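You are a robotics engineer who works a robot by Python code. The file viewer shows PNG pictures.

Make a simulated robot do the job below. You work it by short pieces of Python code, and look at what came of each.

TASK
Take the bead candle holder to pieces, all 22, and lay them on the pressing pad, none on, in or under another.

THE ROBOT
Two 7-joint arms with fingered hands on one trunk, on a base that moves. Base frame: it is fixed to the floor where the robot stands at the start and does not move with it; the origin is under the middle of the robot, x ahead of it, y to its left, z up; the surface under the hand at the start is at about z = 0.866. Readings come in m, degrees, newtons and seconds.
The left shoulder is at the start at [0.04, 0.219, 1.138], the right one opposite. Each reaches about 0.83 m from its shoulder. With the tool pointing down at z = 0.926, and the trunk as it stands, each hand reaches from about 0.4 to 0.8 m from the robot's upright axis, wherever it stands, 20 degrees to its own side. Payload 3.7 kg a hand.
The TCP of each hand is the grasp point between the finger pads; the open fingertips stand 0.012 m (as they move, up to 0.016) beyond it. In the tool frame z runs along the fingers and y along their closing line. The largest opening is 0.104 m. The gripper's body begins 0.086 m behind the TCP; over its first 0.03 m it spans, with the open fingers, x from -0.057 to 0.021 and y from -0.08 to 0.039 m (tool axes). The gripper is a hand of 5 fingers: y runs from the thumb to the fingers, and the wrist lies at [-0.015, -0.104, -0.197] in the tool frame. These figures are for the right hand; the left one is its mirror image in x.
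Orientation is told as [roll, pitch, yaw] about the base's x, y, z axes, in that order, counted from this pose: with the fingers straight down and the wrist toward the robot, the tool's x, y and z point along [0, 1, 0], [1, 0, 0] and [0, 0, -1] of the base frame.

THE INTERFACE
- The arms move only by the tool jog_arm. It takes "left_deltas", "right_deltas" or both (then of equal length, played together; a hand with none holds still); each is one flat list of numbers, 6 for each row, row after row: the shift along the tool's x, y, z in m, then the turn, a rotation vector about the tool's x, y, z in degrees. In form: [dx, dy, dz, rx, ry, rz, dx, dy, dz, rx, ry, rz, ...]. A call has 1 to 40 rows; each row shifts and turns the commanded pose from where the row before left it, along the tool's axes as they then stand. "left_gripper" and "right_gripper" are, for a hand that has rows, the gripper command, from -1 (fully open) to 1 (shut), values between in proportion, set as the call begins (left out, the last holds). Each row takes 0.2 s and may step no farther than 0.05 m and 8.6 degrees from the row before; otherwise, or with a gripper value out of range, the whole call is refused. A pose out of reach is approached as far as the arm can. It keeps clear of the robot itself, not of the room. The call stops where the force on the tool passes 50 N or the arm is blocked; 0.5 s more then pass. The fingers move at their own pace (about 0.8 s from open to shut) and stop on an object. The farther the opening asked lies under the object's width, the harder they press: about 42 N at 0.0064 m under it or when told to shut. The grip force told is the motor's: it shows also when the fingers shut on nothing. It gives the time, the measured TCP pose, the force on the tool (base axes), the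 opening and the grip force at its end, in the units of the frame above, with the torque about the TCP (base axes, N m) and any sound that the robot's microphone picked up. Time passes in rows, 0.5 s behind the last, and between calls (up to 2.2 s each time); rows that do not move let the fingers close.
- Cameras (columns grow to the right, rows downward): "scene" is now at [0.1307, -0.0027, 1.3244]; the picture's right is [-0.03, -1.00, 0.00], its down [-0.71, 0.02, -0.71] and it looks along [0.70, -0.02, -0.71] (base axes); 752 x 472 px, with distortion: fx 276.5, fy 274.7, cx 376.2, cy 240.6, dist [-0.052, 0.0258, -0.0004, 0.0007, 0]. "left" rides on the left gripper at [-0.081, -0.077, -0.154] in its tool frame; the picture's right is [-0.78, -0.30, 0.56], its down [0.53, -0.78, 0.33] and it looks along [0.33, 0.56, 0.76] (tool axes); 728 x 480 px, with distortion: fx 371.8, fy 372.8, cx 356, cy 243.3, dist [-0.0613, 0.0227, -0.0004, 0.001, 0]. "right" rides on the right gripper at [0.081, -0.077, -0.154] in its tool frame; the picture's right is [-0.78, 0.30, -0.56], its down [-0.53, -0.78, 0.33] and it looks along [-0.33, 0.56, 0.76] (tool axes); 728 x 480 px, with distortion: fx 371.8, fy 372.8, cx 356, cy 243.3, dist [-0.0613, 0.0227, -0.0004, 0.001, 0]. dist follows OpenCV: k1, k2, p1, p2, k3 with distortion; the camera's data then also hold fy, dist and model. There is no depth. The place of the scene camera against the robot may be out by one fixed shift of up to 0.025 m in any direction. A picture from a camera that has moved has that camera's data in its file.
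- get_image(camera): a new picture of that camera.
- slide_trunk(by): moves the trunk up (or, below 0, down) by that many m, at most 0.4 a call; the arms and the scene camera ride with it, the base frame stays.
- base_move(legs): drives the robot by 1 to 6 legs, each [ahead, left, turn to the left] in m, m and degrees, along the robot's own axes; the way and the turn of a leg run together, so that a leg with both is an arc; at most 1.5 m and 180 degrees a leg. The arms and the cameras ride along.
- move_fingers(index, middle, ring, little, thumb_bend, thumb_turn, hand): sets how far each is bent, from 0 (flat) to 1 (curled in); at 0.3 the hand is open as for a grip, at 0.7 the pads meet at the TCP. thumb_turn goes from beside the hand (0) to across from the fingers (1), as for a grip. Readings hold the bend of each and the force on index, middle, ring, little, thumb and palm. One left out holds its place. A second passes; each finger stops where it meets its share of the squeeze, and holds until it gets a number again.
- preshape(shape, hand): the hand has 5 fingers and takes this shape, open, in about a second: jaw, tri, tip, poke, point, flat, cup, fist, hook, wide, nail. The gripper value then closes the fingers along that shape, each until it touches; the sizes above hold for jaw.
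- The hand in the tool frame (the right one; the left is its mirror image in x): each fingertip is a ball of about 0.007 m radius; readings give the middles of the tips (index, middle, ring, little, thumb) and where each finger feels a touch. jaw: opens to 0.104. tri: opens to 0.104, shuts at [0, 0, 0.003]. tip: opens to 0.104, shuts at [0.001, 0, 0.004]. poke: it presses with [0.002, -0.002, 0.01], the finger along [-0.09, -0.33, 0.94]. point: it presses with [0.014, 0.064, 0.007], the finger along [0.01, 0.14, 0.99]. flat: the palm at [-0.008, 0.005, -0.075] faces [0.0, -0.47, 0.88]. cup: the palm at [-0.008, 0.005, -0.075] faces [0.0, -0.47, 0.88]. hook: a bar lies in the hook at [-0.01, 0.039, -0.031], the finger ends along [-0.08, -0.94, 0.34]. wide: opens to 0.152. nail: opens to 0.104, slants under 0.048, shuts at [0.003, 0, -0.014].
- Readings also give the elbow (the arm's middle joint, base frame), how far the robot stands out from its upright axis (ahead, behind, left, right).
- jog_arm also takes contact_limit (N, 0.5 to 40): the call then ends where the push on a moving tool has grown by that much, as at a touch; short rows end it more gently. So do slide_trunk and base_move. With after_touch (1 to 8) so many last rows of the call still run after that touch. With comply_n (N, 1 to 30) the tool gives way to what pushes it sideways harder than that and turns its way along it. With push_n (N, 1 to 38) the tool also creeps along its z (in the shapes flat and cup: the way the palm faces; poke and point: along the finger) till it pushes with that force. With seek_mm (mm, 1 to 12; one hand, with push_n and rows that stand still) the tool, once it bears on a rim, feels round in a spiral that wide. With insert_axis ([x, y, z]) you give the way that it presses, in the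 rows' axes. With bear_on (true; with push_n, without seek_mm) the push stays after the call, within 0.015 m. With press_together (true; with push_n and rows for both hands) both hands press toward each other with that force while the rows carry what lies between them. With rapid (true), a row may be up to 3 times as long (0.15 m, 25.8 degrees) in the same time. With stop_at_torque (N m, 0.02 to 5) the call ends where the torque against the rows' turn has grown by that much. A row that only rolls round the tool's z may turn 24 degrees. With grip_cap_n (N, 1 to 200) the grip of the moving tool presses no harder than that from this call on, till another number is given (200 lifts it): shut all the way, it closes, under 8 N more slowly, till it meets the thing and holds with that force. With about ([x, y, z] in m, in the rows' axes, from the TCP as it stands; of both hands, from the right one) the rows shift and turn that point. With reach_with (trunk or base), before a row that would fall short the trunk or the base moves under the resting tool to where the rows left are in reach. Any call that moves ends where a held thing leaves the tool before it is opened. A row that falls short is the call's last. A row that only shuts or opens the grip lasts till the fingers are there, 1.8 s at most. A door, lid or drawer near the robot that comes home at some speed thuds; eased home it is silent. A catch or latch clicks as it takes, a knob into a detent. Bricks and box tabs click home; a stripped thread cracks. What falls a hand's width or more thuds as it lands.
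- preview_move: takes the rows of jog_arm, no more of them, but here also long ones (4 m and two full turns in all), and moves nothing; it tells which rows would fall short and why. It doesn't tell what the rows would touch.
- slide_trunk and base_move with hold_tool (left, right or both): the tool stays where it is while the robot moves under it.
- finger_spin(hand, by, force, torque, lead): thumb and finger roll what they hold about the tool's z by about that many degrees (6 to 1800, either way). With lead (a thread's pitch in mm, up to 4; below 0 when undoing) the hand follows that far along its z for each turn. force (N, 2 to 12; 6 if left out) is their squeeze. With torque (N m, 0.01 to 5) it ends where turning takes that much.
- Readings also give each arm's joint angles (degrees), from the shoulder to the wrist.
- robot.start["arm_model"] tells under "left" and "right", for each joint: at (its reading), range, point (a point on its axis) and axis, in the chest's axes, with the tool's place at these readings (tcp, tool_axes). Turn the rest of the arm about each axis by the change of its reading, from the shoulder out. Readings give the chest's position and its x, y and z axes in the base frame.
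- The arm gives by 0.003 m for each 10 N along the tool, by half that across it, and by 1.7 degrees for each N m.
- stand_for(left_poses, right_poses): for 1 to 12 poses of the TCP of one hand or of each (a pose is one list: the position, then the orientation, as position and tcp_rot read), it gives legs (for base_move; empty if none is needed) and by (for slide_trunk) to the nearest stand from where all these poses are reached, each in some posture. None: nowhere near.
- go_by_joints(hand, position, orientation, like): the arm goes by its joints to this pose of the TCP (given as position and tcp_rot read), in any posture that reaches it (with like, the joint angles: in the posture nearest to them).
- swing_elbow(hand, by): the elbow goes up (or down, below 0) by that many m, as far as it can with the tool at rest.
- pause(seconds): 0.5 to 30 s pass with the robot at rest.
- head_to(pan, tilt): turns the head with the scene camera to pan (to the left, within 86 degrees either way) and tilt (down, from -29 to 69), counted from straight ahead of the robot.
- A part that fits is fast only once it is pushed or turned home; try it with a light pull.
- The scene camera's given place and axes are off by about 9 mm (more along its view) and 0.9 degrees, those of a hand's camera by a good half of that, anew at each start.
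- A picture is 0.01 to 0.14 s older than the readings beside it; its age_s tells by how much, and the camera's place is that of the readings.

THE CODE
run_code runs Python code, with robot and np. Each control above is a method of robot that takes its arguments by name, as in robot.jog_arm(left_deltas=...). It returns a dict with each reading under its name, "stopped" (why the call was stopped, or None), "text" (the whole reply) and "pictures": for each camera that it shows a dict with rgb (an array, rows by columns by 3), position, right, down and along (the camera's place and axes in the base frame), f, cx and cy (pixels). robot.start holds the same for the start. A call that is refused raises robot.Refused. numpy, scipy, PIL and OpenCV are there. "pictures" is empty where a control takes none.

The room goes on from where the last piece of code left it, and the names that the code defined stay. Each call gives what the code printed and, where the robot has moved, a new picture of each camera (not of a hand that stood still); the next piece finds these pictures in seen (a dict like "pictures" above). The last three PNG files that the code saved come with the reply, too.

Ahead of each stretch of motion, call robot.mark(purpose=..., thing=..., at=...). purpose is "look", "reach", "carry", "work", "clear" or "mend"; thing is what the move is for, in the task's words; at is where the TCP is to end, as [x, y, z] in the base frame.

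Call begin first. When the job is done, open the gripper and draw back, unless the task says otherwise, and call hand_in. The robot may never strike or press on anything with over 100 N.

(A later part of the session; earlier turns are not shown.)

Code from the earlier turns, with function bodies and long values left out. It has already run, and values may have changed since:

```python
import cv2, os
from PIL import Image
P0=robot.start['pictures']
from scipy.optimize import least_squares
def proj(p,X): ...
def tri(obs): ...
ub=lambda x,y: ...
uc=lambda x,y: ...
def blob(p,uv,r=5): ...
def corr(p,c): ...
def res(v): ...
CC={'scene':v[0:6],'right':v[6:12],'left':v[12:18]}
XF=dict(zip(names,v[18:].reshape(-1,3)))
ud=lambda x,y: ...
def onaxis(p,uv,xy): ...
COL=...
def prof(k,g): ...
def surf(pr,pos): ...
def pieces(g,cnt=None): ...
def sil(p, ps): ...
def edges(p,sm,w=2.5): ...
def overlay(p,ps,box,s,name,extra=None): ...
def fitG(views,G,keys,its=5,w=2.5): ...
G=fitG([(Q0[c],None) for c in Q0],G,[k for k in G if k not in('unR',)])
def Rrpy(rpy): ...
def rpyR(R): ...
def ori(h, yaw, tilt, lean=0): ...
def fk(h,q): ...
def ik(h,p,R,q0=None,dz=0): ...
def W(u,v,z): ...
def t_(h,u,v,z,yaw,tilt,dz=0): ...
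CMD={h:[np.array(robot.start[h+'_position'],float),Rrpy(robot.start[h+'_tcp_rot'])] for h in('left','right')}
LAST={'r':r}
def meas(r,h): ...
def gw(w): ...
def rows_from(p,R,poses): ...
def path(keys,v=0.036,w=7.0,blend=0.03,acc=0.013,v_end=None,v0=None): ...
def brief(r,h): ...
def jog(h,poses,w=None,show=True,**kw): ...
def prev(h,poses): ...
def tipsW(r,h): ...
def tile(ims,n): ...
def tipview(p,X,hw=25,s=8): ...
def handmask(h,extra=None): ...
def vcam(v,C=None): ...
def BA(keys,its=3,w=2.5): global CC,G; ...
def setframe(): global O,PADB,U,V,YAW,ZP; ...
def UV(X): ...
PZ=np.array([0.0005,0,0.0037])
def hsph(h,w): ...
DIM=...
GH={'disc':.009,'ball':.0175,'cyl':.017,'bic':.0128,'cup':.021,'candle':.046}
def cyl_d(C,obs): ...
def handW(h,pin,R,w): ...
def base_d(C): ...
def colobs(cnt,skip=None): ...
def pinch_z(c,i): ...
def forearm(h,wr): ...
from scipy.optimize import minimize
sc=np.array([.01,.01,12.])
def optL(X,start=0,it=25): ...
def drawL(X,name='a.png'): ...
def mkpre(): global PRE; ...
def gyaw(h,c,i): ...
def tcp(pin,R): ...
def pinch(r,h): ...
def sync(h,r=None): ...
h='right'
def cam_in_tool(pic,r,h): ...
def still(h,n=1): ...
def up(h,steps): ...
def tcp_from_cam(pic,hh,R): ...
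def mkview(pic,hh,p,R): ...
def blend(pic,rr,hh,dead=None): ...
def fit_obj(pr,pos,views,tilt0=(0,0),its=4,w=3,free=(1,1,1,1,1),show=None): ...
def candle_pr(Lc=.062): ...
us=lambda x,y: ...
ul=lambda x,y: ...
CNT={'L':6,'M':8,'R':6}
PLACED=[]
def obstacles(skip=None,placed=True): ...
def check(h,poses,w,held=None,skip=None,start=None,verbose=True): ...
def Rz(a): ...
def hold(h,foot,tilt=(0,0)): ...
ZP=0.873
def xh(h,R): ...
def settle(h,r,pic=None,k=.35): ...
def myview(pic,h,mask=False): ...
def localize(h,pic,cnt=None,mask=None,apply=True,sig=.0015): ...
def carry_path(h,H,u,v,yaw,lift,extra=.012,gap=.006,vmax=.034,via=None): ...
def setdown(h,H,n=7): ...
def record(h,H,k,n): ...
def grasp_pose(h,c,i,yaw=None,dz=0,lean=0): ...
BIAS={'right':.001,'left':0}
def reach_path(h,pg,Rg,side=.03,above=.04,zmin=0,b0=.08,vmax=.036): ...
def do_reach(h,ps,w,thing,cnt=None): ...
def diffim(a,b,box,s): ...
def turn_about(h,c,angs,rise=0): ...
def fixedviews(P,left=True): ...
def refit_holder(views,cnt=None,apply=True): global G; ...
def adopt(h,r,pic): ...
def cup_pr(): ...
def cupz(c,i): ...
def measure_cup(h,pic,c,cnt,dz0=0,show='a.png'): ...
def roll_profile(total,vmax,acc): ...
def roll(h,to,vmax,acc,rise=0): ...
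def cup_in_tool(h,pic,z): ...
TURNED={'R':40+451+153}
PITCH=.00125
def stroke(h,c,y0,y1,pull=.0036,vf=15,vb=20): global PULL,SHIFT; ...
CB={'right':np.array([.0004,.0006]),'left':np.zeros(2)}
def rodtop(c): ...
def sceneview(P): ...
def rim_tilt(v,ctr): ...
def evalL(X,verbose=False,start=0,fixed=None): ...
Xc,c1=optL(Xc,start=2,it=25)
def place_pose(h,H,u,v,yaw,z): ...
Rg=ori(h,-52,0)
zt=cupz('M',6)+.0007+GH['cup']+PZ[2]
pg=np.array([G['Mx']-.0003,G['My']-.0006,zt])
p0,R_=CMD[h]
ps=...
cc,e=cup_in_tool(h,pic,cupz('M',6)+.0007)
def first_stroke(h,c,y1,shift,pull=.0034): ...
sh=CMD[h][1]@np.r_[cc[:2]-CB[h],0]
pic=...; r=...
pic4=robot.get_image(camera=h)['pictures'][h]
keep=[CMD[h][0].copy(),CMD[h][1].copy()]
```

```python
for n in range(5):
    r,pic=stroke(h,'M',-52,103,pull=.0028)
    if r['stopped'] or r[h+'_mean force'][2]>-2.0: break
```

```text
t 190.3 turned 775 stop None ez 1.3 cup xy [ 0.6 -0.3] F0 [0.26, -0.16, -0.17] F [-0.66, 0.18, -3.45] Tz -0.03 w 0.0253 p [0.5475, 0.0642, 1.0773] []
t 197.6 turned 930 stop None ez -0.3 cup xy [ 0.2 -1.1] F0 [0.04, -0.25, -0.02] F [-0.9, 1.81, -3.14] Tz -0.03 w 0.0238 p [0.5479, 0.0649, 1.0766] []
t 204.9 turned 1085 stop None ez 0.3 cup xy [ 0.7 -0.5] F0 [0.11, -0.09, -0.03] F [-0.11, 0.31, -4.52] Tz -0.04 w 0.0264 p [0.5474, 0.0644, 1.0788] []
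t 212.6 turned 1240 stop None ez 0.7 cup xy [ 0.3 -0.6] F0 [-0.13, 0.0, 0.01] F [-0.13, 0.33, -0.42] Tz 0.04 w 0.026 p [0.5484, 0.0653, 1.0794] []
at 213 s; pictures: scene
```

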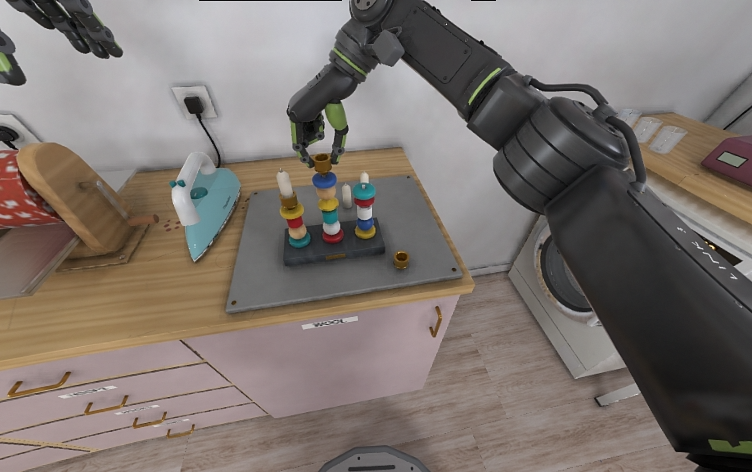

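```python
robot.mark(purpose='carry',thing='middle cup',at=list(W(-.083,-.195,ZP+.025)))
r=jog(h,up(h,[.004,.005,.005]),contact_limit=3)
if not r['stopped']:
    pic=robot.get_image(camera=h)['pictures'][h]; settle(h,r,pic); CNT['M']=6
    localize(h,pic,mask=np.pad(np.ones((80,80),bool),((260,140),(320,328))))
    def held_cup(h,pic):
        v=myview(pic,h); m=np.zeros((480,728),np.uint8); cv2.fillPoly(m,[np.array([(362,268),(385,235),(420,235),(420,330),(400,400),(330,400),(330,320),(385,323),(402,300),(395,280)],np.int32)],1)
        v['mask']=m>0 if h=='right' else (np.roll(m[:,::-1],-15,1)>0)
        f0=CMD[h][0]+[0,0,-PZ[2]-GH['cup']]
        x,e=fit_obj(cup_pr(),f0,[v],show='a.png',w=3); print('held cup',x[:3]-f0,np.degrees(x[3:]),e)
        H=hold(h,f0+[0,0,.0005],x[3:]*.5); H['tilt']=0; return H
    HELD=held_cup(h,pic)
    pp,Rp=place_pose(h,HELD,-.083,-.195,32,ZP+.005)
    ps=path([CMD[h],(np.r_[pp[:2],CMD[h][0][2]-.03],Rp),(pp,Rp)],blend=.07,v=.036,acc=.01,w=8)
    b=check(h,ps,.031,'cup'); pv=prev(h,ps)
    if min(b)>.008 and 'every row' in pv['text']:
        r=jog(h,ps)
        if not r['stopped']: settle(h,r); r=setdown(h,HELD,9)
```

```text
t 213.7 stop None | p [0.5485 0.0626 1.0947] rot [-0.1, -0.4, 102.6] dcmd [-0.2 -3.1  0.8] [ 0.41 -0.01 -0.4 ] 
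   F [0.5, 0.1, -1.5] T [0.02, -0.02, -0.01] w 0.0255 gf 9.7 ff [8.4, 0.0, 0.0, 0.0, 8.4, 0.0] 
   tips [0.0015 0.0173 0.004 ] [ 0.0013 -0.0203  0.0024] q [101.3, -1.4, -72.9, 35.5, 116.1, -90.7, -59.2]
   >> right_touch: [[0.0008, 0.0141, 0.0042], -, -, -, [0.0004, -0.0149, 0.0023]]
   >> right joints allow a turn about the tool's z of: [160.0, 0.0]
pose err [-0.2 -2.7 -0.4]
localize [ 0.6 -0.5 -1.8] n 537 med 0.51
held cup [-0.0023 -0.002   0.003 ] [0.2993 0.8142] 0.717610956424493
clearance hand 0.024@2 forearm 0.186@0 base 0.071@16 held 0.011@2 rows 17
17 rows: every row is in reach
right fingertips at the last pose, as now bent (base frame): [[0.507, -0.129, 0.898], [0.494, -0.147, 0.961], [0.501, -0.163, 0.969], [0.507, -0.173, 0.974], [0.474, -0.149, 0.899]]
t 217.9 stop None | p [ 0.492  -0.1392  0.9026] rot [-0.1, 0.2, 31.6] dcmd [-2.9  0.7  0.4] [ 0.24  0.11 -0.4 ] 
   F [-0.7, 0.2, -0.5] T [-0.03, 0.02, -0.05] w 0.0255 gf 10.3 ff [8.3, 0.0, 0.0, 0.0, 8.2, 0.1] 
   tips [0.0015 0.0173 0.004 ] [ 0.0013 -0.0203  0.0024] q [87.9, 51.4, -93.9, 113.2, 64.5, -54.6, 38.2]
   >> right_touch: [[0.0005, 0.0145, 0.0027], -, -, -, [0.0006, -0.0144, 0.0022]]
   >> right joints allow a turn about the tool's z of: [140.0, -190.0]
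pose err [-2.9  0.7  0.4]
setdown: stopped in row 5  foot [ 0.4929 -0.1399  0.8721] F [0.1, -0.9, 1.3] w 0.0258 []
at 219 s; pictures: scene, right, a.png
```

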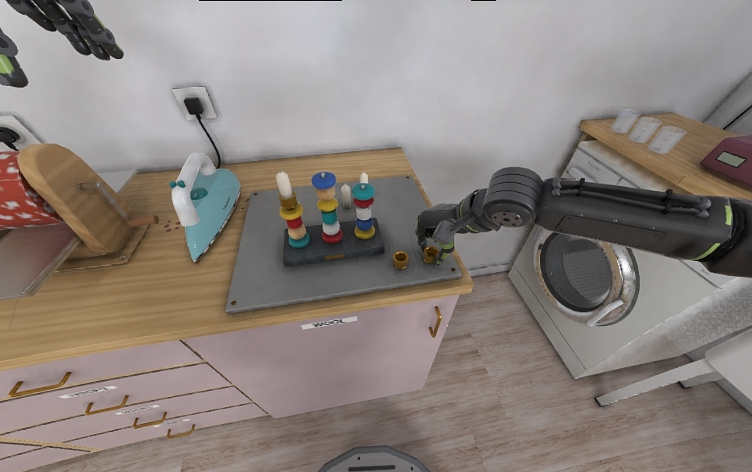

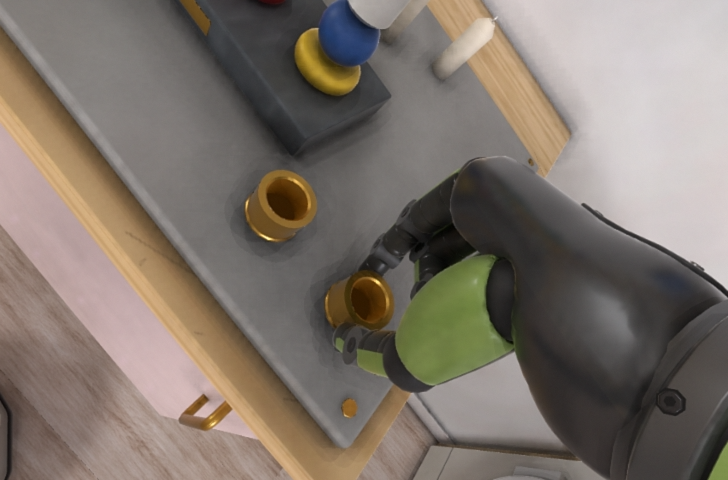

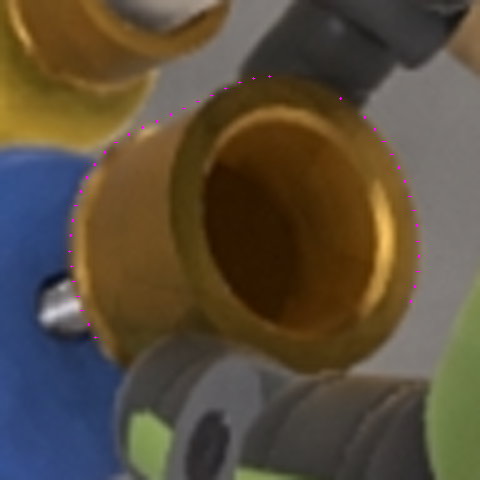

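```python
record(h,HELD,'cup','M cup'); ZP=.8722
def anchor(p,rr=3,names=('rivFL','rivFR','rivNL','rivNR'),pr=True):
    obs=[]
    for k in names:
        q=proj(p,XF[k])[0]
        if not(8<q[0]<p['rgb'].shape[1]-8 and 8<q[1]<p['rgb'].shape[0]-8): continue
        try:
            b=np.array(blob(p,q,rr if k!='rivFR' or rr>3 else 2)); b=np.array(blob(p,b,rr if k!='rivFR' or rr>3 else 2))
        except Exception: continue
        if np.isfinite(b).all() and np.linalg.norm(b-q)<2.5: obs.append((XF[k],b))
    s=least_squares(lambda d:np.concatenate([(proj(corr(p,d),X)[0]-b)/.3 for X,b in obs]+[d[:3]/.001,d[3:]/np.radians(.15)]),np.zeros(6),x_scale=.001)
    if pr: print('anchor',len(obs),np.round(s.x[:3]*1000,1),np.round(np.degrees(s.x[3:]),2),'res',np.round(s.fun[:-6]*.3,1))
    return corr(p,s.x)
import warnings; warnings.filterwarnings('ignore')
PK={c:robot.get_image(camera=c)['pictures'][c] for c in('right','scene','left')}
def curviews(P,cams=('scene','left')):
    return [anchor(corr(P[c],CC[c]),3 if c=='scene' else 5) for c in cams]
print('start:'); refit_holder(curviews(P0),cnt={'L':6,'M':8,'R':7},apply=False)
print('now:'); vs=curviews(PK); refit_holder(vs,apply=True); 
a=overlay(vs[0],pieces(G,CNT),(270,155,400,275),6,None); b=overlay(vs[1],pieces(G,CNT),(540,60,728,280),4,None)
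Image.fromarray(tile([a,b],2)).save('a.png')
print({k:round(G[k],4) for k in G if k[0] in 'LMR' and k[1] in 'xy'})
```

```text
start:
anchor 4 [ 0.  -0.1  0.1] [-0.01  0.02  0.02] res [-0.2  0.1  0.3  0.1  0.1 -0.  -0.1 -0.1]
anchor 3 [-0.2  0.5  0.4] [-0.07  0.05 -0.03] res [ 0.1  0.4  0.  -0.1 -0.1 -0.1]
holder moved mm,mm,deg [0.03 0.09 0.13]
now:
anchor 4 [0.1 0.  0.3] [-0.01  0.02  0.04] res [-0.3  0.1  0.2  0.1  0.2 -0.1 -0.1  0. ]
anchor 3 [-0.4  0.9  0.6] [-0.12  0.04  0.07] res [ 0.1  0.5  0.1 -0.1 -0.2 -0.1]
holder moved mm,mm,deg [-0.43 -0.52 -0.13]
{'Lx': np.float64(0.5384), 'Ly': np.float64(0.1338), 'Mx': np.float64(0.5484), 'My': np.float64(0.0644), 'Rx': np.float64(0.5586), 'Ry': np.float64(-0.0051)}
at 219 s; pictures: a.png
```

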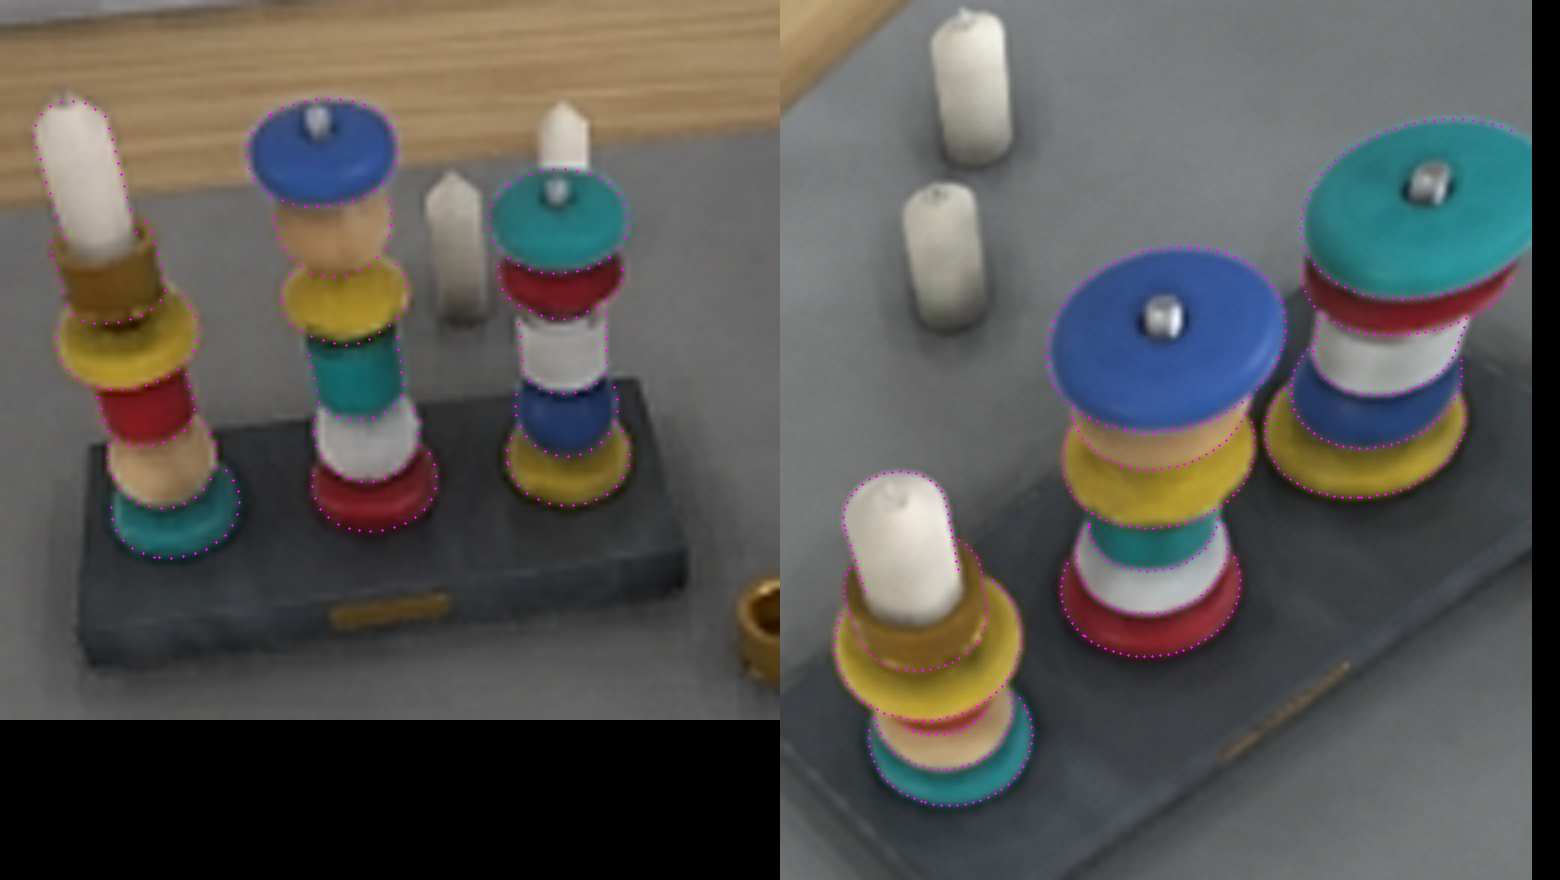

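```python
mkpre()
Xc[2,:2]=UV(PLACED[2]['xy']); Xc[3,:2]=UV(PLACED[3]['xy'])
best=None
for init in ([(.178,-.208,-24),(.105,-.205,-20),(.168,-.15,-12),(.035,-.21,-10),(.08,-.135,5),(-.015,-.155,-10)],
             [(.168,-.152,-12),(.10,-.205,-20),(.18,-.21,-24),(.03,-.21,-10),(.08,-.135,5),(-.015,-.155,-10)],
             [(.168,-.152,-12),(.175,-.21,-24),(.10,-.13,5),(.10,-.205,-10),(.02,-.145,-5),(.02,-.207,-10)]):
    Y=Xc.copy(); Y[4:10]=init
    def fx(x):
        Z=Y.copy(); Z[4:10]=x.reshape(-1,3)*sc; return evalL(Z,start=4)
    s=minimize(fx,(Y[4:10]/sc).ravel(),method='L-BFGS-B',options=dict(maxiter=25,eps=1e-3)); Y[4:10]=s.x.reshape(-1,3)*sc; print(s.fun)
    if best is None or s.fun<best[0]: best=(s.fun,Y)
Xd=best[1]; evalL(Xd,True,4); drawL(Xd,'b.png')
```

```text
left M bic 0.023
left M cyl 0.019
left M ball 0.014
left M disc 0.009
10.971790780195931
13.062213639089029
11.32185577212893
4 right R disc uv 0.183 -0.206 yaw -29 col 0.088 base 0.110 placed 0.063 grasp 0.097 gap 0.078 edge 0.017 gb 0.147 D 0.581
5 right M disc uv 0.108 -0.205 yaw -21 col 0.070 base 0.074 placed 0.017 grasp 0.122 gap 0.031 edge 0.019 gb 0.094 D 0.514
6 right R bic uv 0.161 -0.147 yaw -14 col 0.070 base 0.066 placed 0.012 grasp 0.087 gap 0.020 edge 0.060 gb 0.102 D 0.571
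7 right R cyl uv 0.040 -0.215 yaw -12 col 0.095 base 0.093 placed 0.017 grasp 0.076 gap 0.032 edge 0.016 gb 0.095 D 0.459
8 right R ball uv 0.077 -0.134 yaw 0 col 0.030 base 0.017 placed 0.016 grasp 0.051 gap 0.037 edge 0.064 gb 0.023 D 0.507
9 right R disc uv -0.007 -0.160 yaw -10 col 0.067 base 0.036 placed 0.011 grasp 0.031 gap 0.035 edge 0.064 gb 0.032 D 0.412
10 left L candle uv 0.210 0.028 yaw 16 col 0.022 base 0.115 placed 0.056 grasp 0.166 gap 0.086 edge 0.022 gb 0.152 D 0.582
11 left L cup uv 0.193 0.092 yaw 10 col 0.039 base 0.095 placed 0.033 grasp 0.144 gap 0.041 edge 0.034 gb 0.131 D 0.583
12 left L disc uv 0.202 0.154 yaw 19 col 0.120 base 0.107 placed 0.033 grasp 0.131 gap 0.025 edge 0.017 gb 0.141 D 0.567
13 left L cyl uv 0.143 0.174 yaw 33 col 0.087 base 0.071 placed 0.017 grasp 0.131 gap 0.026 edge 0.018 gb 0.103 D 0.487
14 left L ball uv 0.108 0.078 yaw -13 col 0.035 base 0.014 placed 0.017 grasp 0.111 gap 0.052 edge 0.099 gb 0.043 D 0.538
15 left L disc uv 0.082 0.168 yaw 52 col 0.044 base 0.025 placed 0.017 grasp 0.038 gap 0.024 edge 0.017 gb 0.050 D 0.421
16 left M ball uv 0.023 0.141 yaw -8 col 0.059 base 0.020 placed 0.016 grasp 0.127 gap 0.024 edge 0.036 gb 0.018 D 0.447
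17 left M bic uv -0.031 0.168 yaw 82 col 0.051 base 0.011 placed 0.033 grasp 0.104 gap 0.022 edge 0.016 gb 0.042 D 0.346
18 left M cyl uv -0.081 0.066 yaw 79 col 0.054 base 0.018 placed 0.052 grasp 0.097 gap 0.078 edge 0.037 gb 0.020 D 0.349
19 left M ball uv 0.122 0.006 yaw -15 col 0.031 base 0.028 placed 0.013 grasp 0.044 gap 0.023 edge 0.102 gb 0.057 D 0.562
20 left M disc uv -0.091 -0.018 yaw 77 col 0.059 base 0.023 placed 0.018 grasp 0.025 gap 0.047 edge 0.020 gb 0.022 D 0.398
at 219 s; pictures: b.png
```

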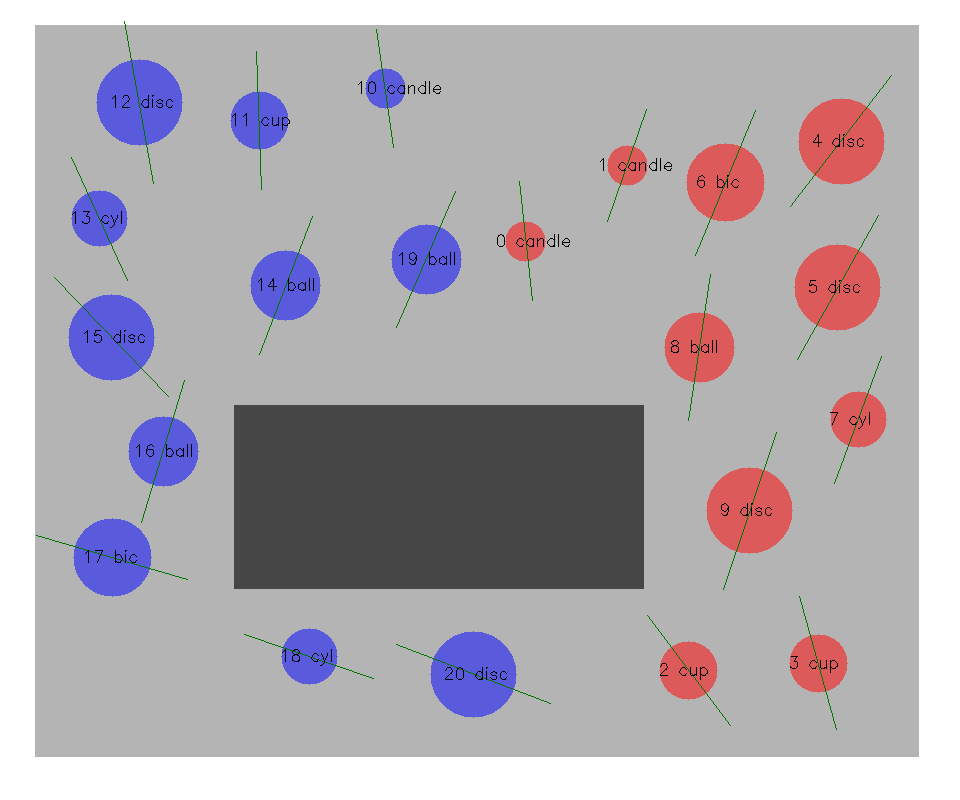

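```python
def reach_path(h,pg,Rg,side=.035,above=.03,rise=.07,vmax=.036,zmin=0):
    p0,R_=CMD[h]; pre=pg-xh(h,Rg)*side+[0,0,above]
    z1=max(p0[2]+rise,(p0[2]+pre[2])/2+.02,zmin)
    return still(h,1)+path([CMD[h],(np.r_[p0[:2],z1],R_),(pre,Rg),(pg,Rg)],blend=[min(.08,(z1-p0[2])*.55),.025],v=vmax,acc=.011,v0=.005,w=8)
def plan_reach(h,c,i,w,yaw=None,dz=0,**kw):
    pg,Rg=grasp_pose(h,c,i,yaw,dz); ps=reach_path(h,pg,Rg,**kw)
    b=check(h,ps,w); b2=check(h,ps[4:-3],w,start=ps[3]); pv=prev(h,ps)
    return ps,(min(b)>-.001 and min(b2)>.006 and 'every row' in pv['text'])
def prev(h,poses):
    r=robot.preview_move(**{h+'_deltas':rows_from(*CMD[h],poses)}); print(len(poses),'rows:',r['text'].split('fingertips at')[0][:600]); return r
ps,ok=plan_reach(h,'R',4,.06,dz=-.0008); print(ok)
if ok: r,pic=do_reach(h,ps,.06,'teal disc bead')
```

```text
clearance hand 0.007@13 forearm 0.166@0 base 0.063@0 held 1.000@0 rows 14
clearance hand 0.024@6 forearm 0.203@0 base 0.082@0 held 1.000@0 rows 7
14 rows: every row is in reach
right 
True
t 224.3 stop None | p [ 0.5559 -0.0075  1.0123] rot [30.1, -0.1, -0.3] dcmd [-1.7 -0.1  2.6] [ 0.1 -0.1 -0.3] 
   F [-0.6, 0.2, 0.1] T [0.01, 0.0, 0.0] w 0.0596 gf 0.1 ff [0.1, 0.0, 0.0, 0.1, 0.1, 0.0] 
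   tips [-0.0002  0.0368  0.0036] [-0.0003 -0.0379  0.0034] q [91.5, 33.7, -84.7, 100.2, 64.1, -57.9, 84.1]
   >> right joints allow a turn about the tool's z of: [130.0, -140.0]
pose err [-1.6  0.2  1. ]
localize [0.2 0.8 0.4] n 550 med 0.26
off target [-0.4  0.9  0.8]
at 224 s; pictures: scene, right, a.png
```

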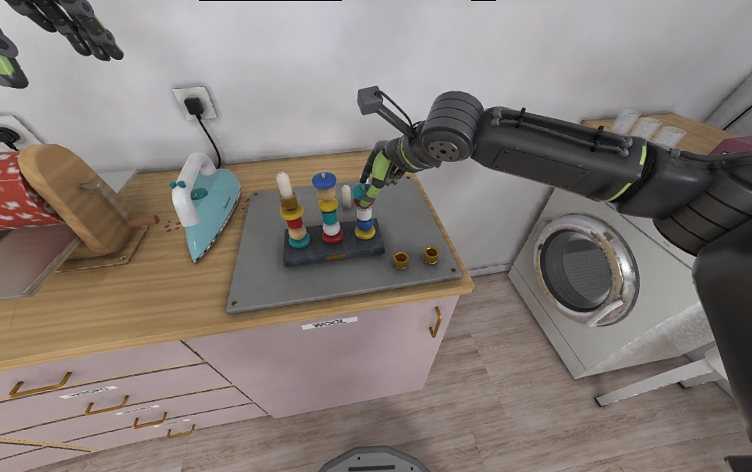

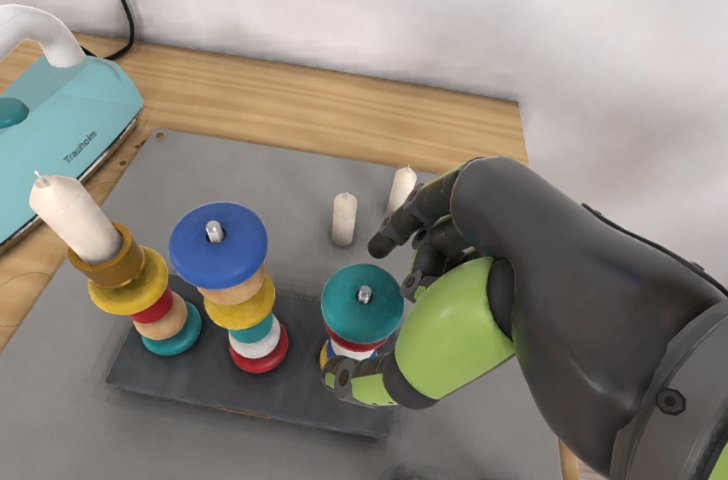

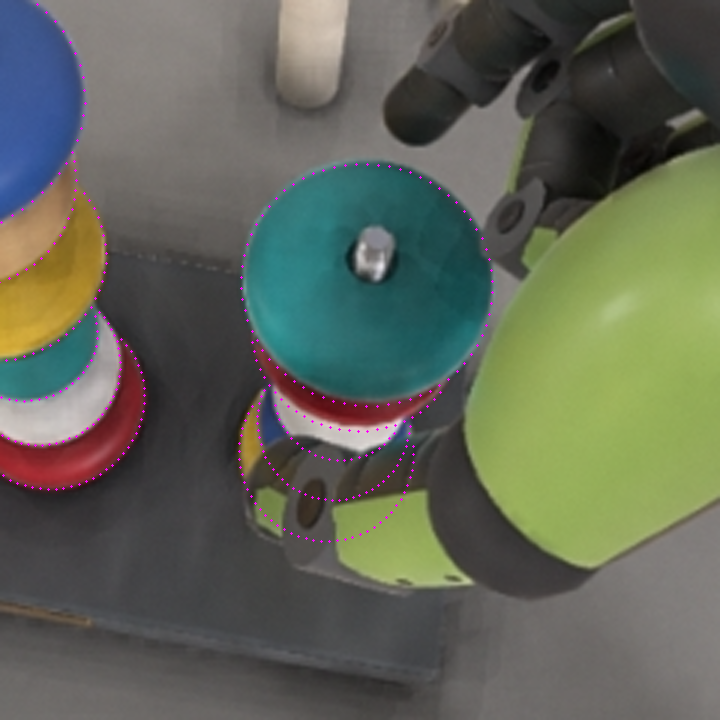

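```python
def touches(r,h):
    t=r.get(h+'_touch'); 
    try: return [np.array(x,float) if isinstance(x,(list,tuple)) else None for x in t]
    except Exception: return t
def close(h,cap=8,shift=None):
    ps=still(h,1) if shift is None else [(CMD[h][0]+shift,CMD[h][1])]*3
    r=jog(h,ps,w=0,grip_cap_n=cap); t=touches(r,h); p,R=CMD[h]
    try:
        ft=np.array(r[h+'_fingertips'])
        for j in(0,4): print('   touch',j,np.round((R@t[j])*1000,1),'from tip',np.round(R@(t[j]-ft[j])*1000,1))
    except Exception as e: print('touch?',t)
    return r
r=close(h,8)
pic2=robot.get_image(camera=h)['pictures'][h]
Image.fromarray(tile([overlay(pic,None,(290,220,440,410),4,None),overlay(pic2,None,(290,220,440,410),4,None)],2)).save('a.png')
```

```text
t 226.2 stop None | p [ 0.5564 -0.0072  1.0122] rot [30.1, -0.2, -0.3] dcmd [-0.8 -0.7  1.7] [ 0.1 -0.2 -0.3] 
   F [1.6, 0.6, -0.4] T [-0.02, 0.01, 0.02] w 0.038 gf 8.0 ff [8.5, 0.2, 0.0, 0.0, 6.2, 0.0] 
   tips [0.0007 0.0268 0.0043] [ 0.     -0.027   0.0029] q [91.5, 33.7, -84.7, 100.2, 64.1, -57.9, 84.1]
   >> right_touch: [[-0.001, 0.021, 0.0028], -, -, -, [0.0011, -0.0209, 0.0033]]
   >> right joints allow a turn about the tool's z of: [130.0, -140.0]
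   touch 0 [21.   0.5 -2.9] from tip [-5.8 -2.2  0.4]
   touch 4 [-20.9   2.6  -2.3] from tip [6.1 1.2 0.2]
at 226 s; pictures: scene, right, a.png
```

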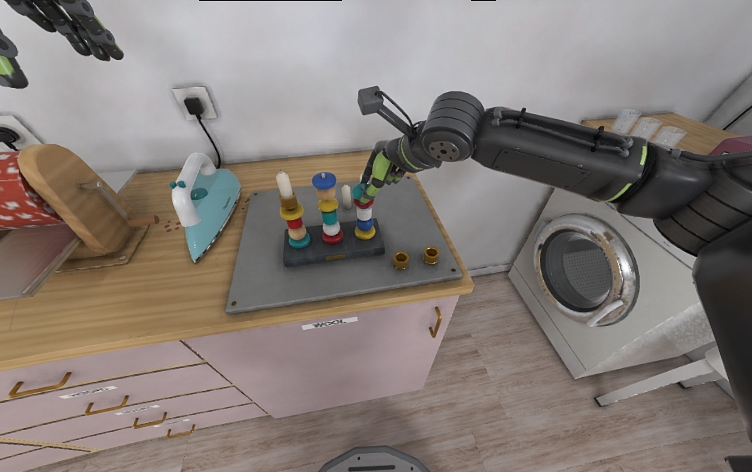

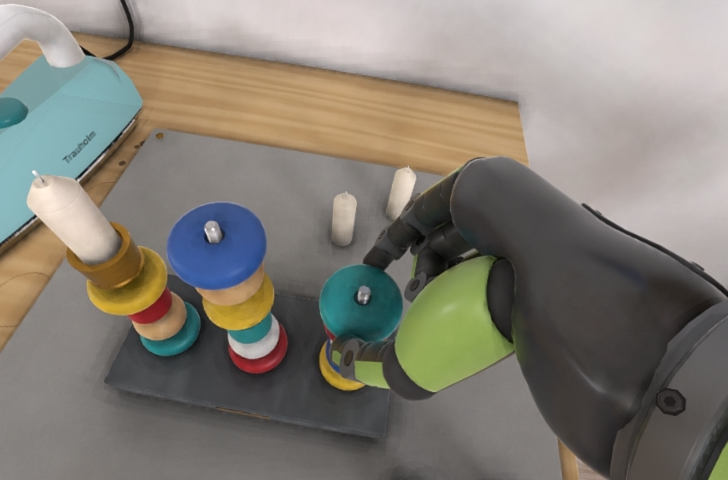

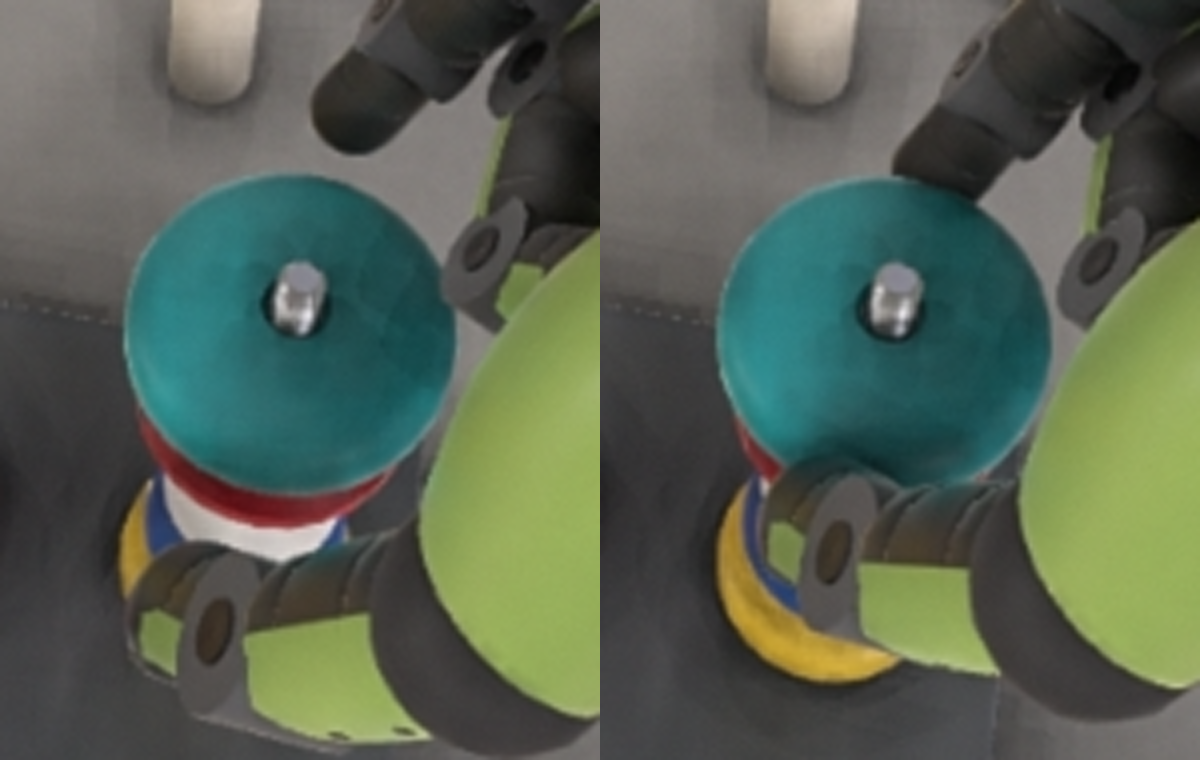

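```python
def hold_bead(h,c,i):
    pc=[p for p in pieces(G) if p[0]==c and p[1]==i][0]
    return hold(h,np.array([G[c+'x'],G[c+'y'],pc[4]]))
def carry_path(h,H,u,v,yaw,lift,gap=.004,vmax=.036,zmid=None,b=.018,b2=.06):
    pp,Rp=place_pose(h,H,u,v,yaw,ZP+gap); p0,R_=CMD[h]
    top=p0+[0,0,lift+b]; zm=max(pp[2]+.09,top[2]-.3*np.linalg.norm(pp[:2]-p0[:2])) if zmid is None else zmid
    return path([CMD[h],(top,R_),(np.r_[pp[:2],zm],Rp),(pp,Rp)],blend=[b,b2],v=vmax,acc=.008,v0=.004,v_end=.004,w=8),pp,Rp
def plan_carry(h,c,i,u,v,yaw,**kw):
    global HELD
    k=COL[c][i]; HELD=hold_bead(h,c,i); foot=CMD[h][0]+CMD[h][1]@HELD['foot']
    CNT[c]=i; lift=rodtop(c)-foot[2]+.012
    ps,pp,Rp=carry_path(h,HELD,u,v,yaw,lift,**kw); w=2*DIM[k][0]
    n=[j for j,(p,R) in enumerate(ps) if np.linalg.norm(p[:2]-CMD[h][0][:2])>.0005][0]
    print('first row off the axis: foot over rod top by %.3f (row before: %.3f)'%(ps[n][0][2]-CMD[h][0][2]+foot[2]-rodtop(c),ps[n-1][0][2]-CMD[h][0][2]+foot[2]-rodtop(c)))
    b0=check(h,ps[:n+1],w); b=check(h,ps[n+1:],w,k,start=ps[n]); pv=prev(h,ps)
    return ps,(min(b)>.007 and min(b0)>-.002 and 'every row' in pv['text'])
def do_carry(h,ps,k,name,n=8):
    robot.mark(purpose='carry',thing=name,at=list(ps[-1][0]-[0,0,.004]))
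    r=jog(h,ps)
    if r['stopped'] or r[h+'_width']<2*DIM[k][0]-.013: print('NOT setting down'); return r
    settle(h,r); r=setdown(h,HELD,n); record(h,HELD,k,name); return r
ps,ok=plan_carry(h,'R',4,.181,-.204,-28); print(ok)
if ok: r=do_carry(h,ps,'disc','teal disc bead')
```

```text
first row off the axis: foot over rod top by 0.026 (row before: 0.013)
clearance hand 0.005@0 forearm 0.182@0 base 0.106@0 held 1.000@0 rows 4
clearance hand 0.022@0 forearm 0.098@11 base 0.111@11 held 0.021@0 rows 12
16 rows: every row is in reach
right 
True
t 230.0 stop None | p [ 0.7545 -0.1123  0.8885] rot [29.9, -0.4, -28.2] dcmd [-1.  -0.9  0.4] [-0.28 -0.31 -0.2 ] 
   F [-0.2, 0.9, -0.3] T [0.05, -0.01, -0.02] w 0.0381 gf 7.9 ff [7.5, 0.0, 0.1, 0.1, 7.5, 0.0] 
   tips [0.0001 0.0245 0.0037] [ 0.     -0.027   0.0029] q [81.7, 16.8, -89.5, 46.9, 58.3, -42.6, 82.2]
   >> right_touch: [[-0.0011, 0.0208, 0.0034], -, -, -, [0.0019, -0.0221, 0.0038]]
   >> right joints allow a turn about the tool's z of: [30.0, -30.0]
pose err [-1.  -0.9  0.4]
setdown: stopped in row 5  foot [ 0.7575 -0.1134  0.8729] F [0.2, -0.5, 0.1] w 0.0381 []
at 232 s; pictures: scene, right
```

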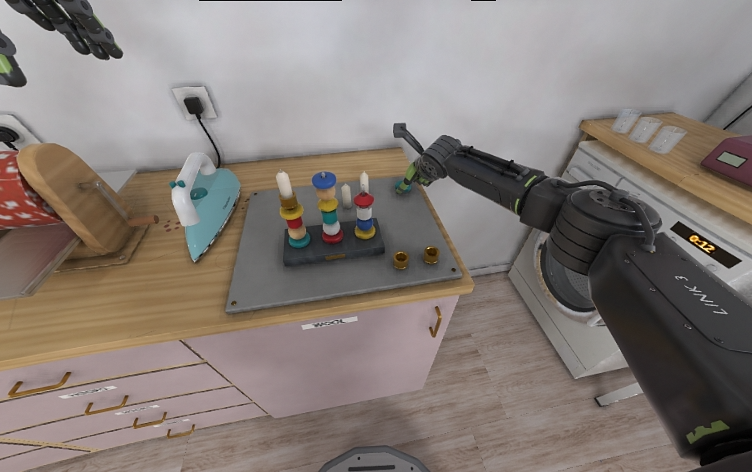

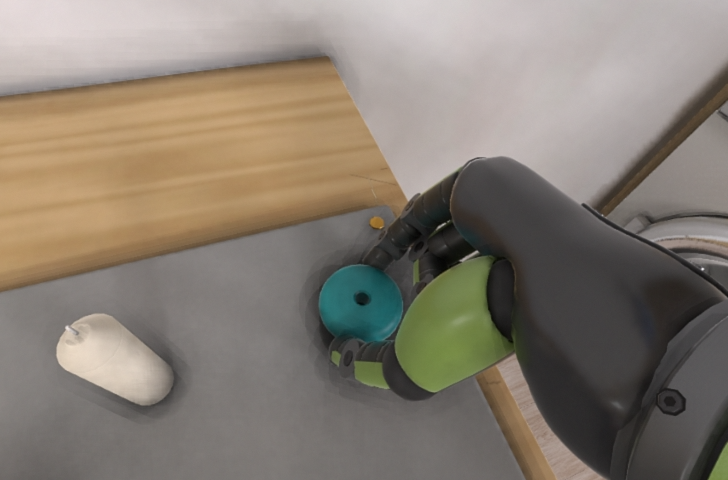

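```python
def grab(h,c,i,name,w=None,yaw=None,dz=0,cap=8,tol=.002,**kw):
    k=COL[c][i]; w=w or 2*DIM[k][0]+.015
    ps,ok=plan_reach(h,c,i,w,yaw,dz,**kw)
    if not ok: print('PLAN NOT OK'); return None
    r,pic=do_reach(h,ps,w,name)
    if r['stopped']: return None
    e=ps[-1][0]-CMD[h][0]
    if np.linalg.norm(e)>.005: print('too far off'); return None
    r=close(h,cap,e if np.linalg.norm(e)>tol else None)
    pic2=robot.get_image(camera=h)['pictures'][h]; box=(290,220,440,410) if h=='right' else (272,220,422,410)
    Image.fromarray(tile([overlay(pic,None,box,3,None),overlay(pic2,None,box,3,None)],2)).save('a.png')
    return r
r=grab(h,'M',5,'blue disc bead',dz=-.0008,zmin=1.06,above=.035)
```

```text
clearance hand 0.006@0 forearm 0.095@0 base 0.108@0 held 1.000@0 rows 18
clearance hand 0.026@10 forearm 0.130@0 base 0.120@0 held 1.000@0 rows 11
18 rows: every row is in reach
right 
t 236.4 stop None | p [0.5474 0.0635 1.0452] rot [30.0, 0.0, 0.0] dcmd [-0.   1.4  1. ] [0. 0. 0.] 
   F [-0.8, 1.0, -0.1] T [0.01, 0.03, 0.0] w 0.0608 gf 0.0 ff [0.0, 0.0, 0.0, 0.0, 0.1, 0.0] 
   tips [0.0003 0.0365 0.0042] [-0.0002 -0.038   0.0028] q [95.5, 22.4, -83.5, 95.5, 64.3, -63.3, 89.5]
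   >> right joints allow a turn about the tool's z of: [110.0, -140.0]
pose err [-0.1  1.9  0.6]
localize [-1.3 -0.6 -0.2] n 279 med 0.25
off target [-1.4  0.1  0. ]
t 238.6 stop None | p [0.5475 0.0631 1.0452] rot [30.0, 0.0, -0.1] dcmd [1.4 0.9 1. ] [ 0.  -0.  -0.1] 
   F [3.2, 0.1, -0.5] T [-0.01, -0.01, 0.0] w 0.0387 gf 8.0 ff [9.1, 0.0, 0.0, 0.1, 6.0, 0.0] 
   tips [0.0003 0.0259 0.0039] [-0.0003 -0.0274  0.0035] q [95.5, 22.5, -83.4, 95.8, 64.2, -63.5, 89.7]
   >> right_touch: [[0.0004, 0.0211, 0.0042], -, -, -, [0.0013, -0.0205, 0.0035]]
   >> right joints allow a turn about the tool's z of: [110.0, -130.0]
   touch 0 [21.1  2.4 -3.4] from tip [-4.8  0.2 -0.2]
   touch 4 [-20.5   2.9  -2.4] from tip [6.9 1.4 0.8]
at 239 s; pictures: scene, right, a.png
```

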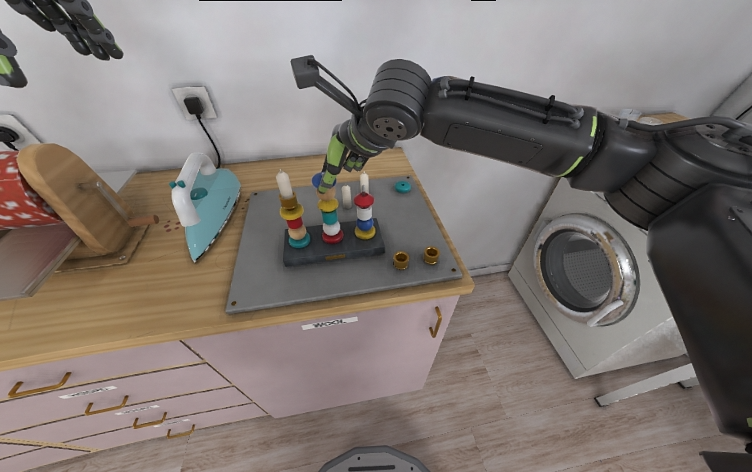

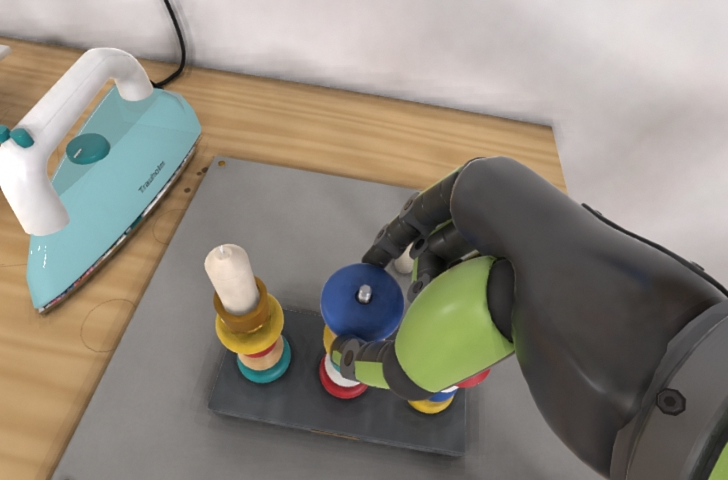

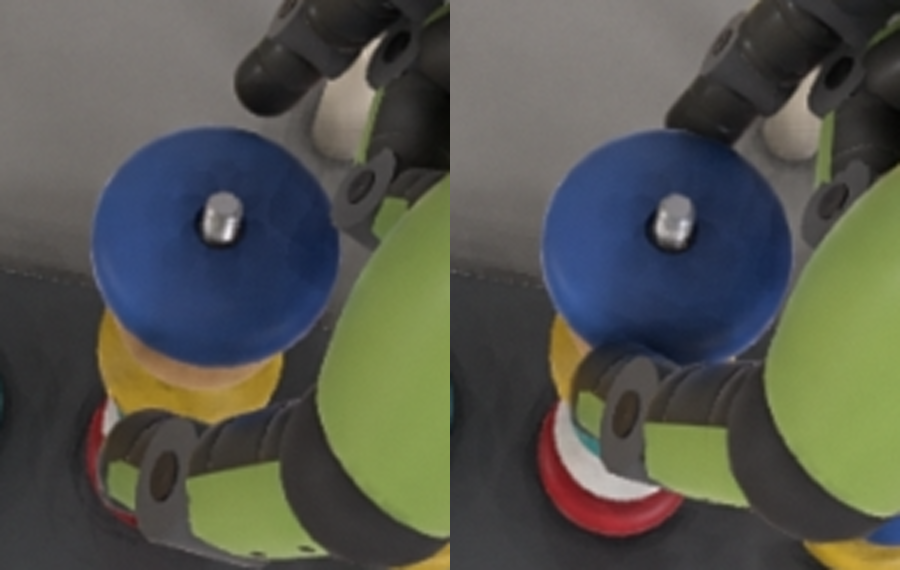

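```python
BIAS['right']=0.
def carry_path(h,H,u,v,yaw,lift,gap=.004,vmax=.036,zmid=None,b=.018,b2=.06,relief=None):
    pp,Rp=place_pose(h,H,u,v,yaw,ZP+gap); p0,R_=CMD[h]
    if relief is None:
        F=np.array(LAST['r'][h+'_force'],float); F[2]=0; n=np.linalg.norm(F); relief=F/n*min(.0022,.0004+.0003*n) if n>1.3 else np.zeros(3)
    p0=p0+relief
    top=p0+[0,0,lift+b]; zm=max(pp[2]+.09,top[2]-.3*np.linalg.norm(pp[:2]-p0[:2])) if zmid is None else zmid
    return path([(p0,R_),(top,R_),(np.r_[pp[:2],zm],Rp),(pp,Rp)],blend=[b,b2],v=vmax,acc=.008,v0=.003,v_end=.004,w=8),pp,Rp
def plan_carry(h,c,i,u,v,yaw,**kw):
    global HELD
    k=COL[c][i]; HELD=hold_bead(h,c,i); foot=CMD[h][0]+CMD[h][1]@HELD['foot']
    CNT[c]=i; lift=rodtop(c)-foot[2]+.012
    ps,pp,Rp=carry_path(h,HELD,u,v,yaw,lift,**kw); w=2*DIM[k][0]
    n=[j for j,(p,R) in enumerate(ps) if np.linalg.norm(p[:2]-ps[0][0][:2])>.0005][0]
    print('relief',np.round((ps[0][0]-CMD[h][0])[:2]*1000,1),'first row off the axis: foot over rod top by %.3f (row before: %.3f)'%(ps[n][0][2]-CMD[h][0][2]+foot[2]-rodtop(c),ps[n-1][0][2]-CMD[h][0][2]+foot[2]-rodtop(c)))
    b0=check(h,ps[:n+1],w); b=check(h,ps[n+1:],w,k,start=ps[n]); pv=prev(h,ps)
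    return ps,(min(b)>.007 and min(b0)>-.002 and 'every row' in pv['text'])
ps,ok=plan_carry(h,'M',5,.108,-.204,-21); print(ok)
if ok: r=do_carry(h,ps,'disc','blue disc bead')
```

```text
relief [1.4 0. ] first row off the axis: foot over rod top by 0.026 (row before: 0.011)
clearance hand 0.006@0 forearm 0.170@0 base 0.139@0 held 1.000@0 rows 4
clearance hand 0.021@12 forearm 0.097@12 base 0.077@12 held 0.020@0 rows 13
17 rows: every row is in reach
right 
True
t 243.0 stop None | p [ 0.6831 -0.1215  0.8876] rot [30.1, 0.1, -21.1] dcmd [0.9 1.1 0.2] [ 0.13  0.06 -0.1 ] 
   F [0.3, -0.4, 0.5] T [-0.02, -0.02, 0.02] w 0.0387 gf 8.1 ff [7.3, 0.0, 0.1, 0.0, 7.3, 0.0] 
   tips [0.0001 0.0254 0.0038] [-0.0003 -0.0274  0.0035] q [80.5, 32.3, -89.3, 74.5, 53.2, -45.5, 87.8]
   >> right_touch: [[0.0002, 0.0217, 0.0033], -, -, -, [0.0015, -0.0218, 0.0026]]
   >> right joints allow a turn about the tool's z of: [70.0, -30.0]
pose err [0.9 1.1 0.2]
setdown: stopped in row 4  foot [ 0.6861 -0.1203  0.8723] F [-0.1, -0.2, 0.2] w 0.0387 []
at 244 s; pictures: scene, right
```

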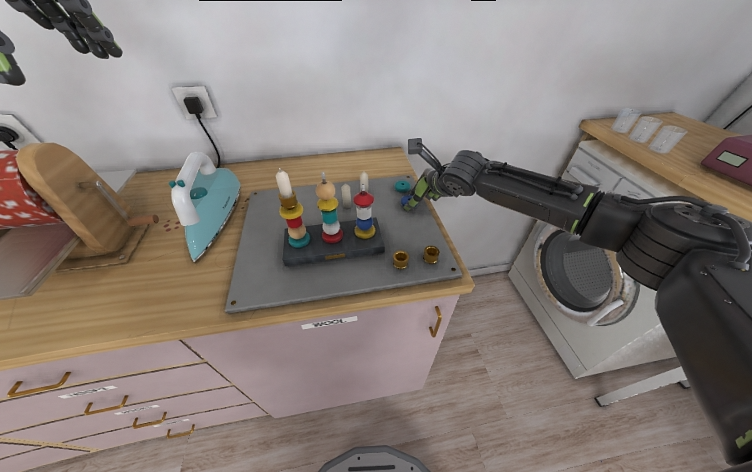

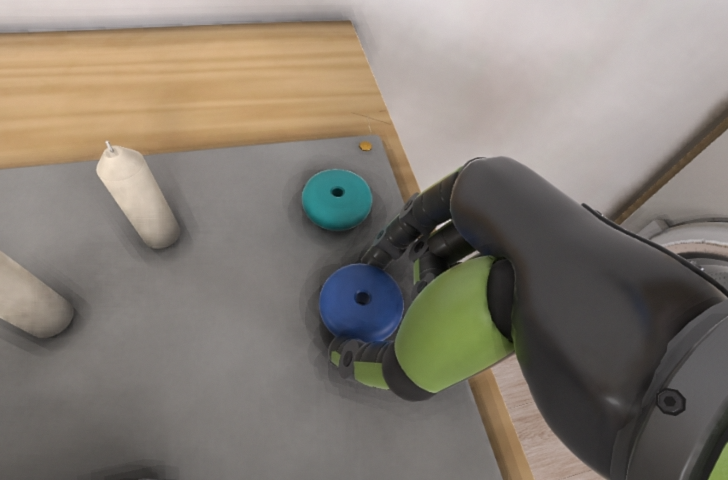

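```python
r=grab(h,'R',3,'red double-cone bead',w=.058,dz=.0003,tol=.0015)
```

```text
clearance hand 0.001@12 forearm 0.094@0 base 0.072@0 held 1.000@0 rows 13
clearance hand 0.019@5 forearm 0.136@0 base 0.083@0 held 1.000@0 rows 6
13 rows: every row is in reach
right 
t 248.8 stop None | p [ 0.5581 -0.0076  0.9889] rot [29.8, -0.2, -0.1] dcmd [-0.5 -0.2 -0.2] [-0.2 -0.2 -0.1] 
   F [-0.2, -0.3, 0.0] T [0.02, -0.01, 0.02] w 0.0574 gf 0.2 ff [0.1, 0.0, 0.0, 0.1, 0.0, 0.0] 
   tips [0.0003 0.0357 0.0043] [ 0.0003 -0.0371  0.003 ] q [89.0, 33.7, -85.1, 100.1, 61.6, -56.5, 84.2]
   >> right joints allow a turn about the tool's z of: [130.0, -40.0]
pose err [-0.1  0.7 -1.1]
localize [-0.2  0.5 -1.7] n 517 med 0.26
off target [-0.3  0.8 -2.1]
t 249.9 stop None | p [ 0.5579 -0.009   0.9906] rot [29.8, -0.2, 0.0] dcmd [-0.7 -1.6  1.5] [-0.2 -0.2 -0. ] 
   F [-0.1, -0.1, -0.1] T [-0.02, 0.0, -0.03] w 0.0338 gf 3.2 ff [1.4, 0.0, 0.1, 0.0, 1.2, 0.1] 
   tips [0.0003 0.0241 0.005 ] [ 0.     -0.0274  0.003 ] q [89.2, 33.6, -84.9, 99.8, 62.0, -56.6, 83.9]
   >> right_touch: [[-0.0005, 0.018, 0.0037], -, -, -, [0.001, -0.0207, 0.0037]]
   >> right joints allow a turn about the tool's z of: [130.0, -140.0]
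   touch 0 [18.   1.4 -3.5] from tip [-6.1 -1.3  0.7]
   touch 4 [-20.7   2.7  -2.7] from tip [ 6.7  1.2 -0.1]
at 250 s; pictures: scene, right, a.png
```

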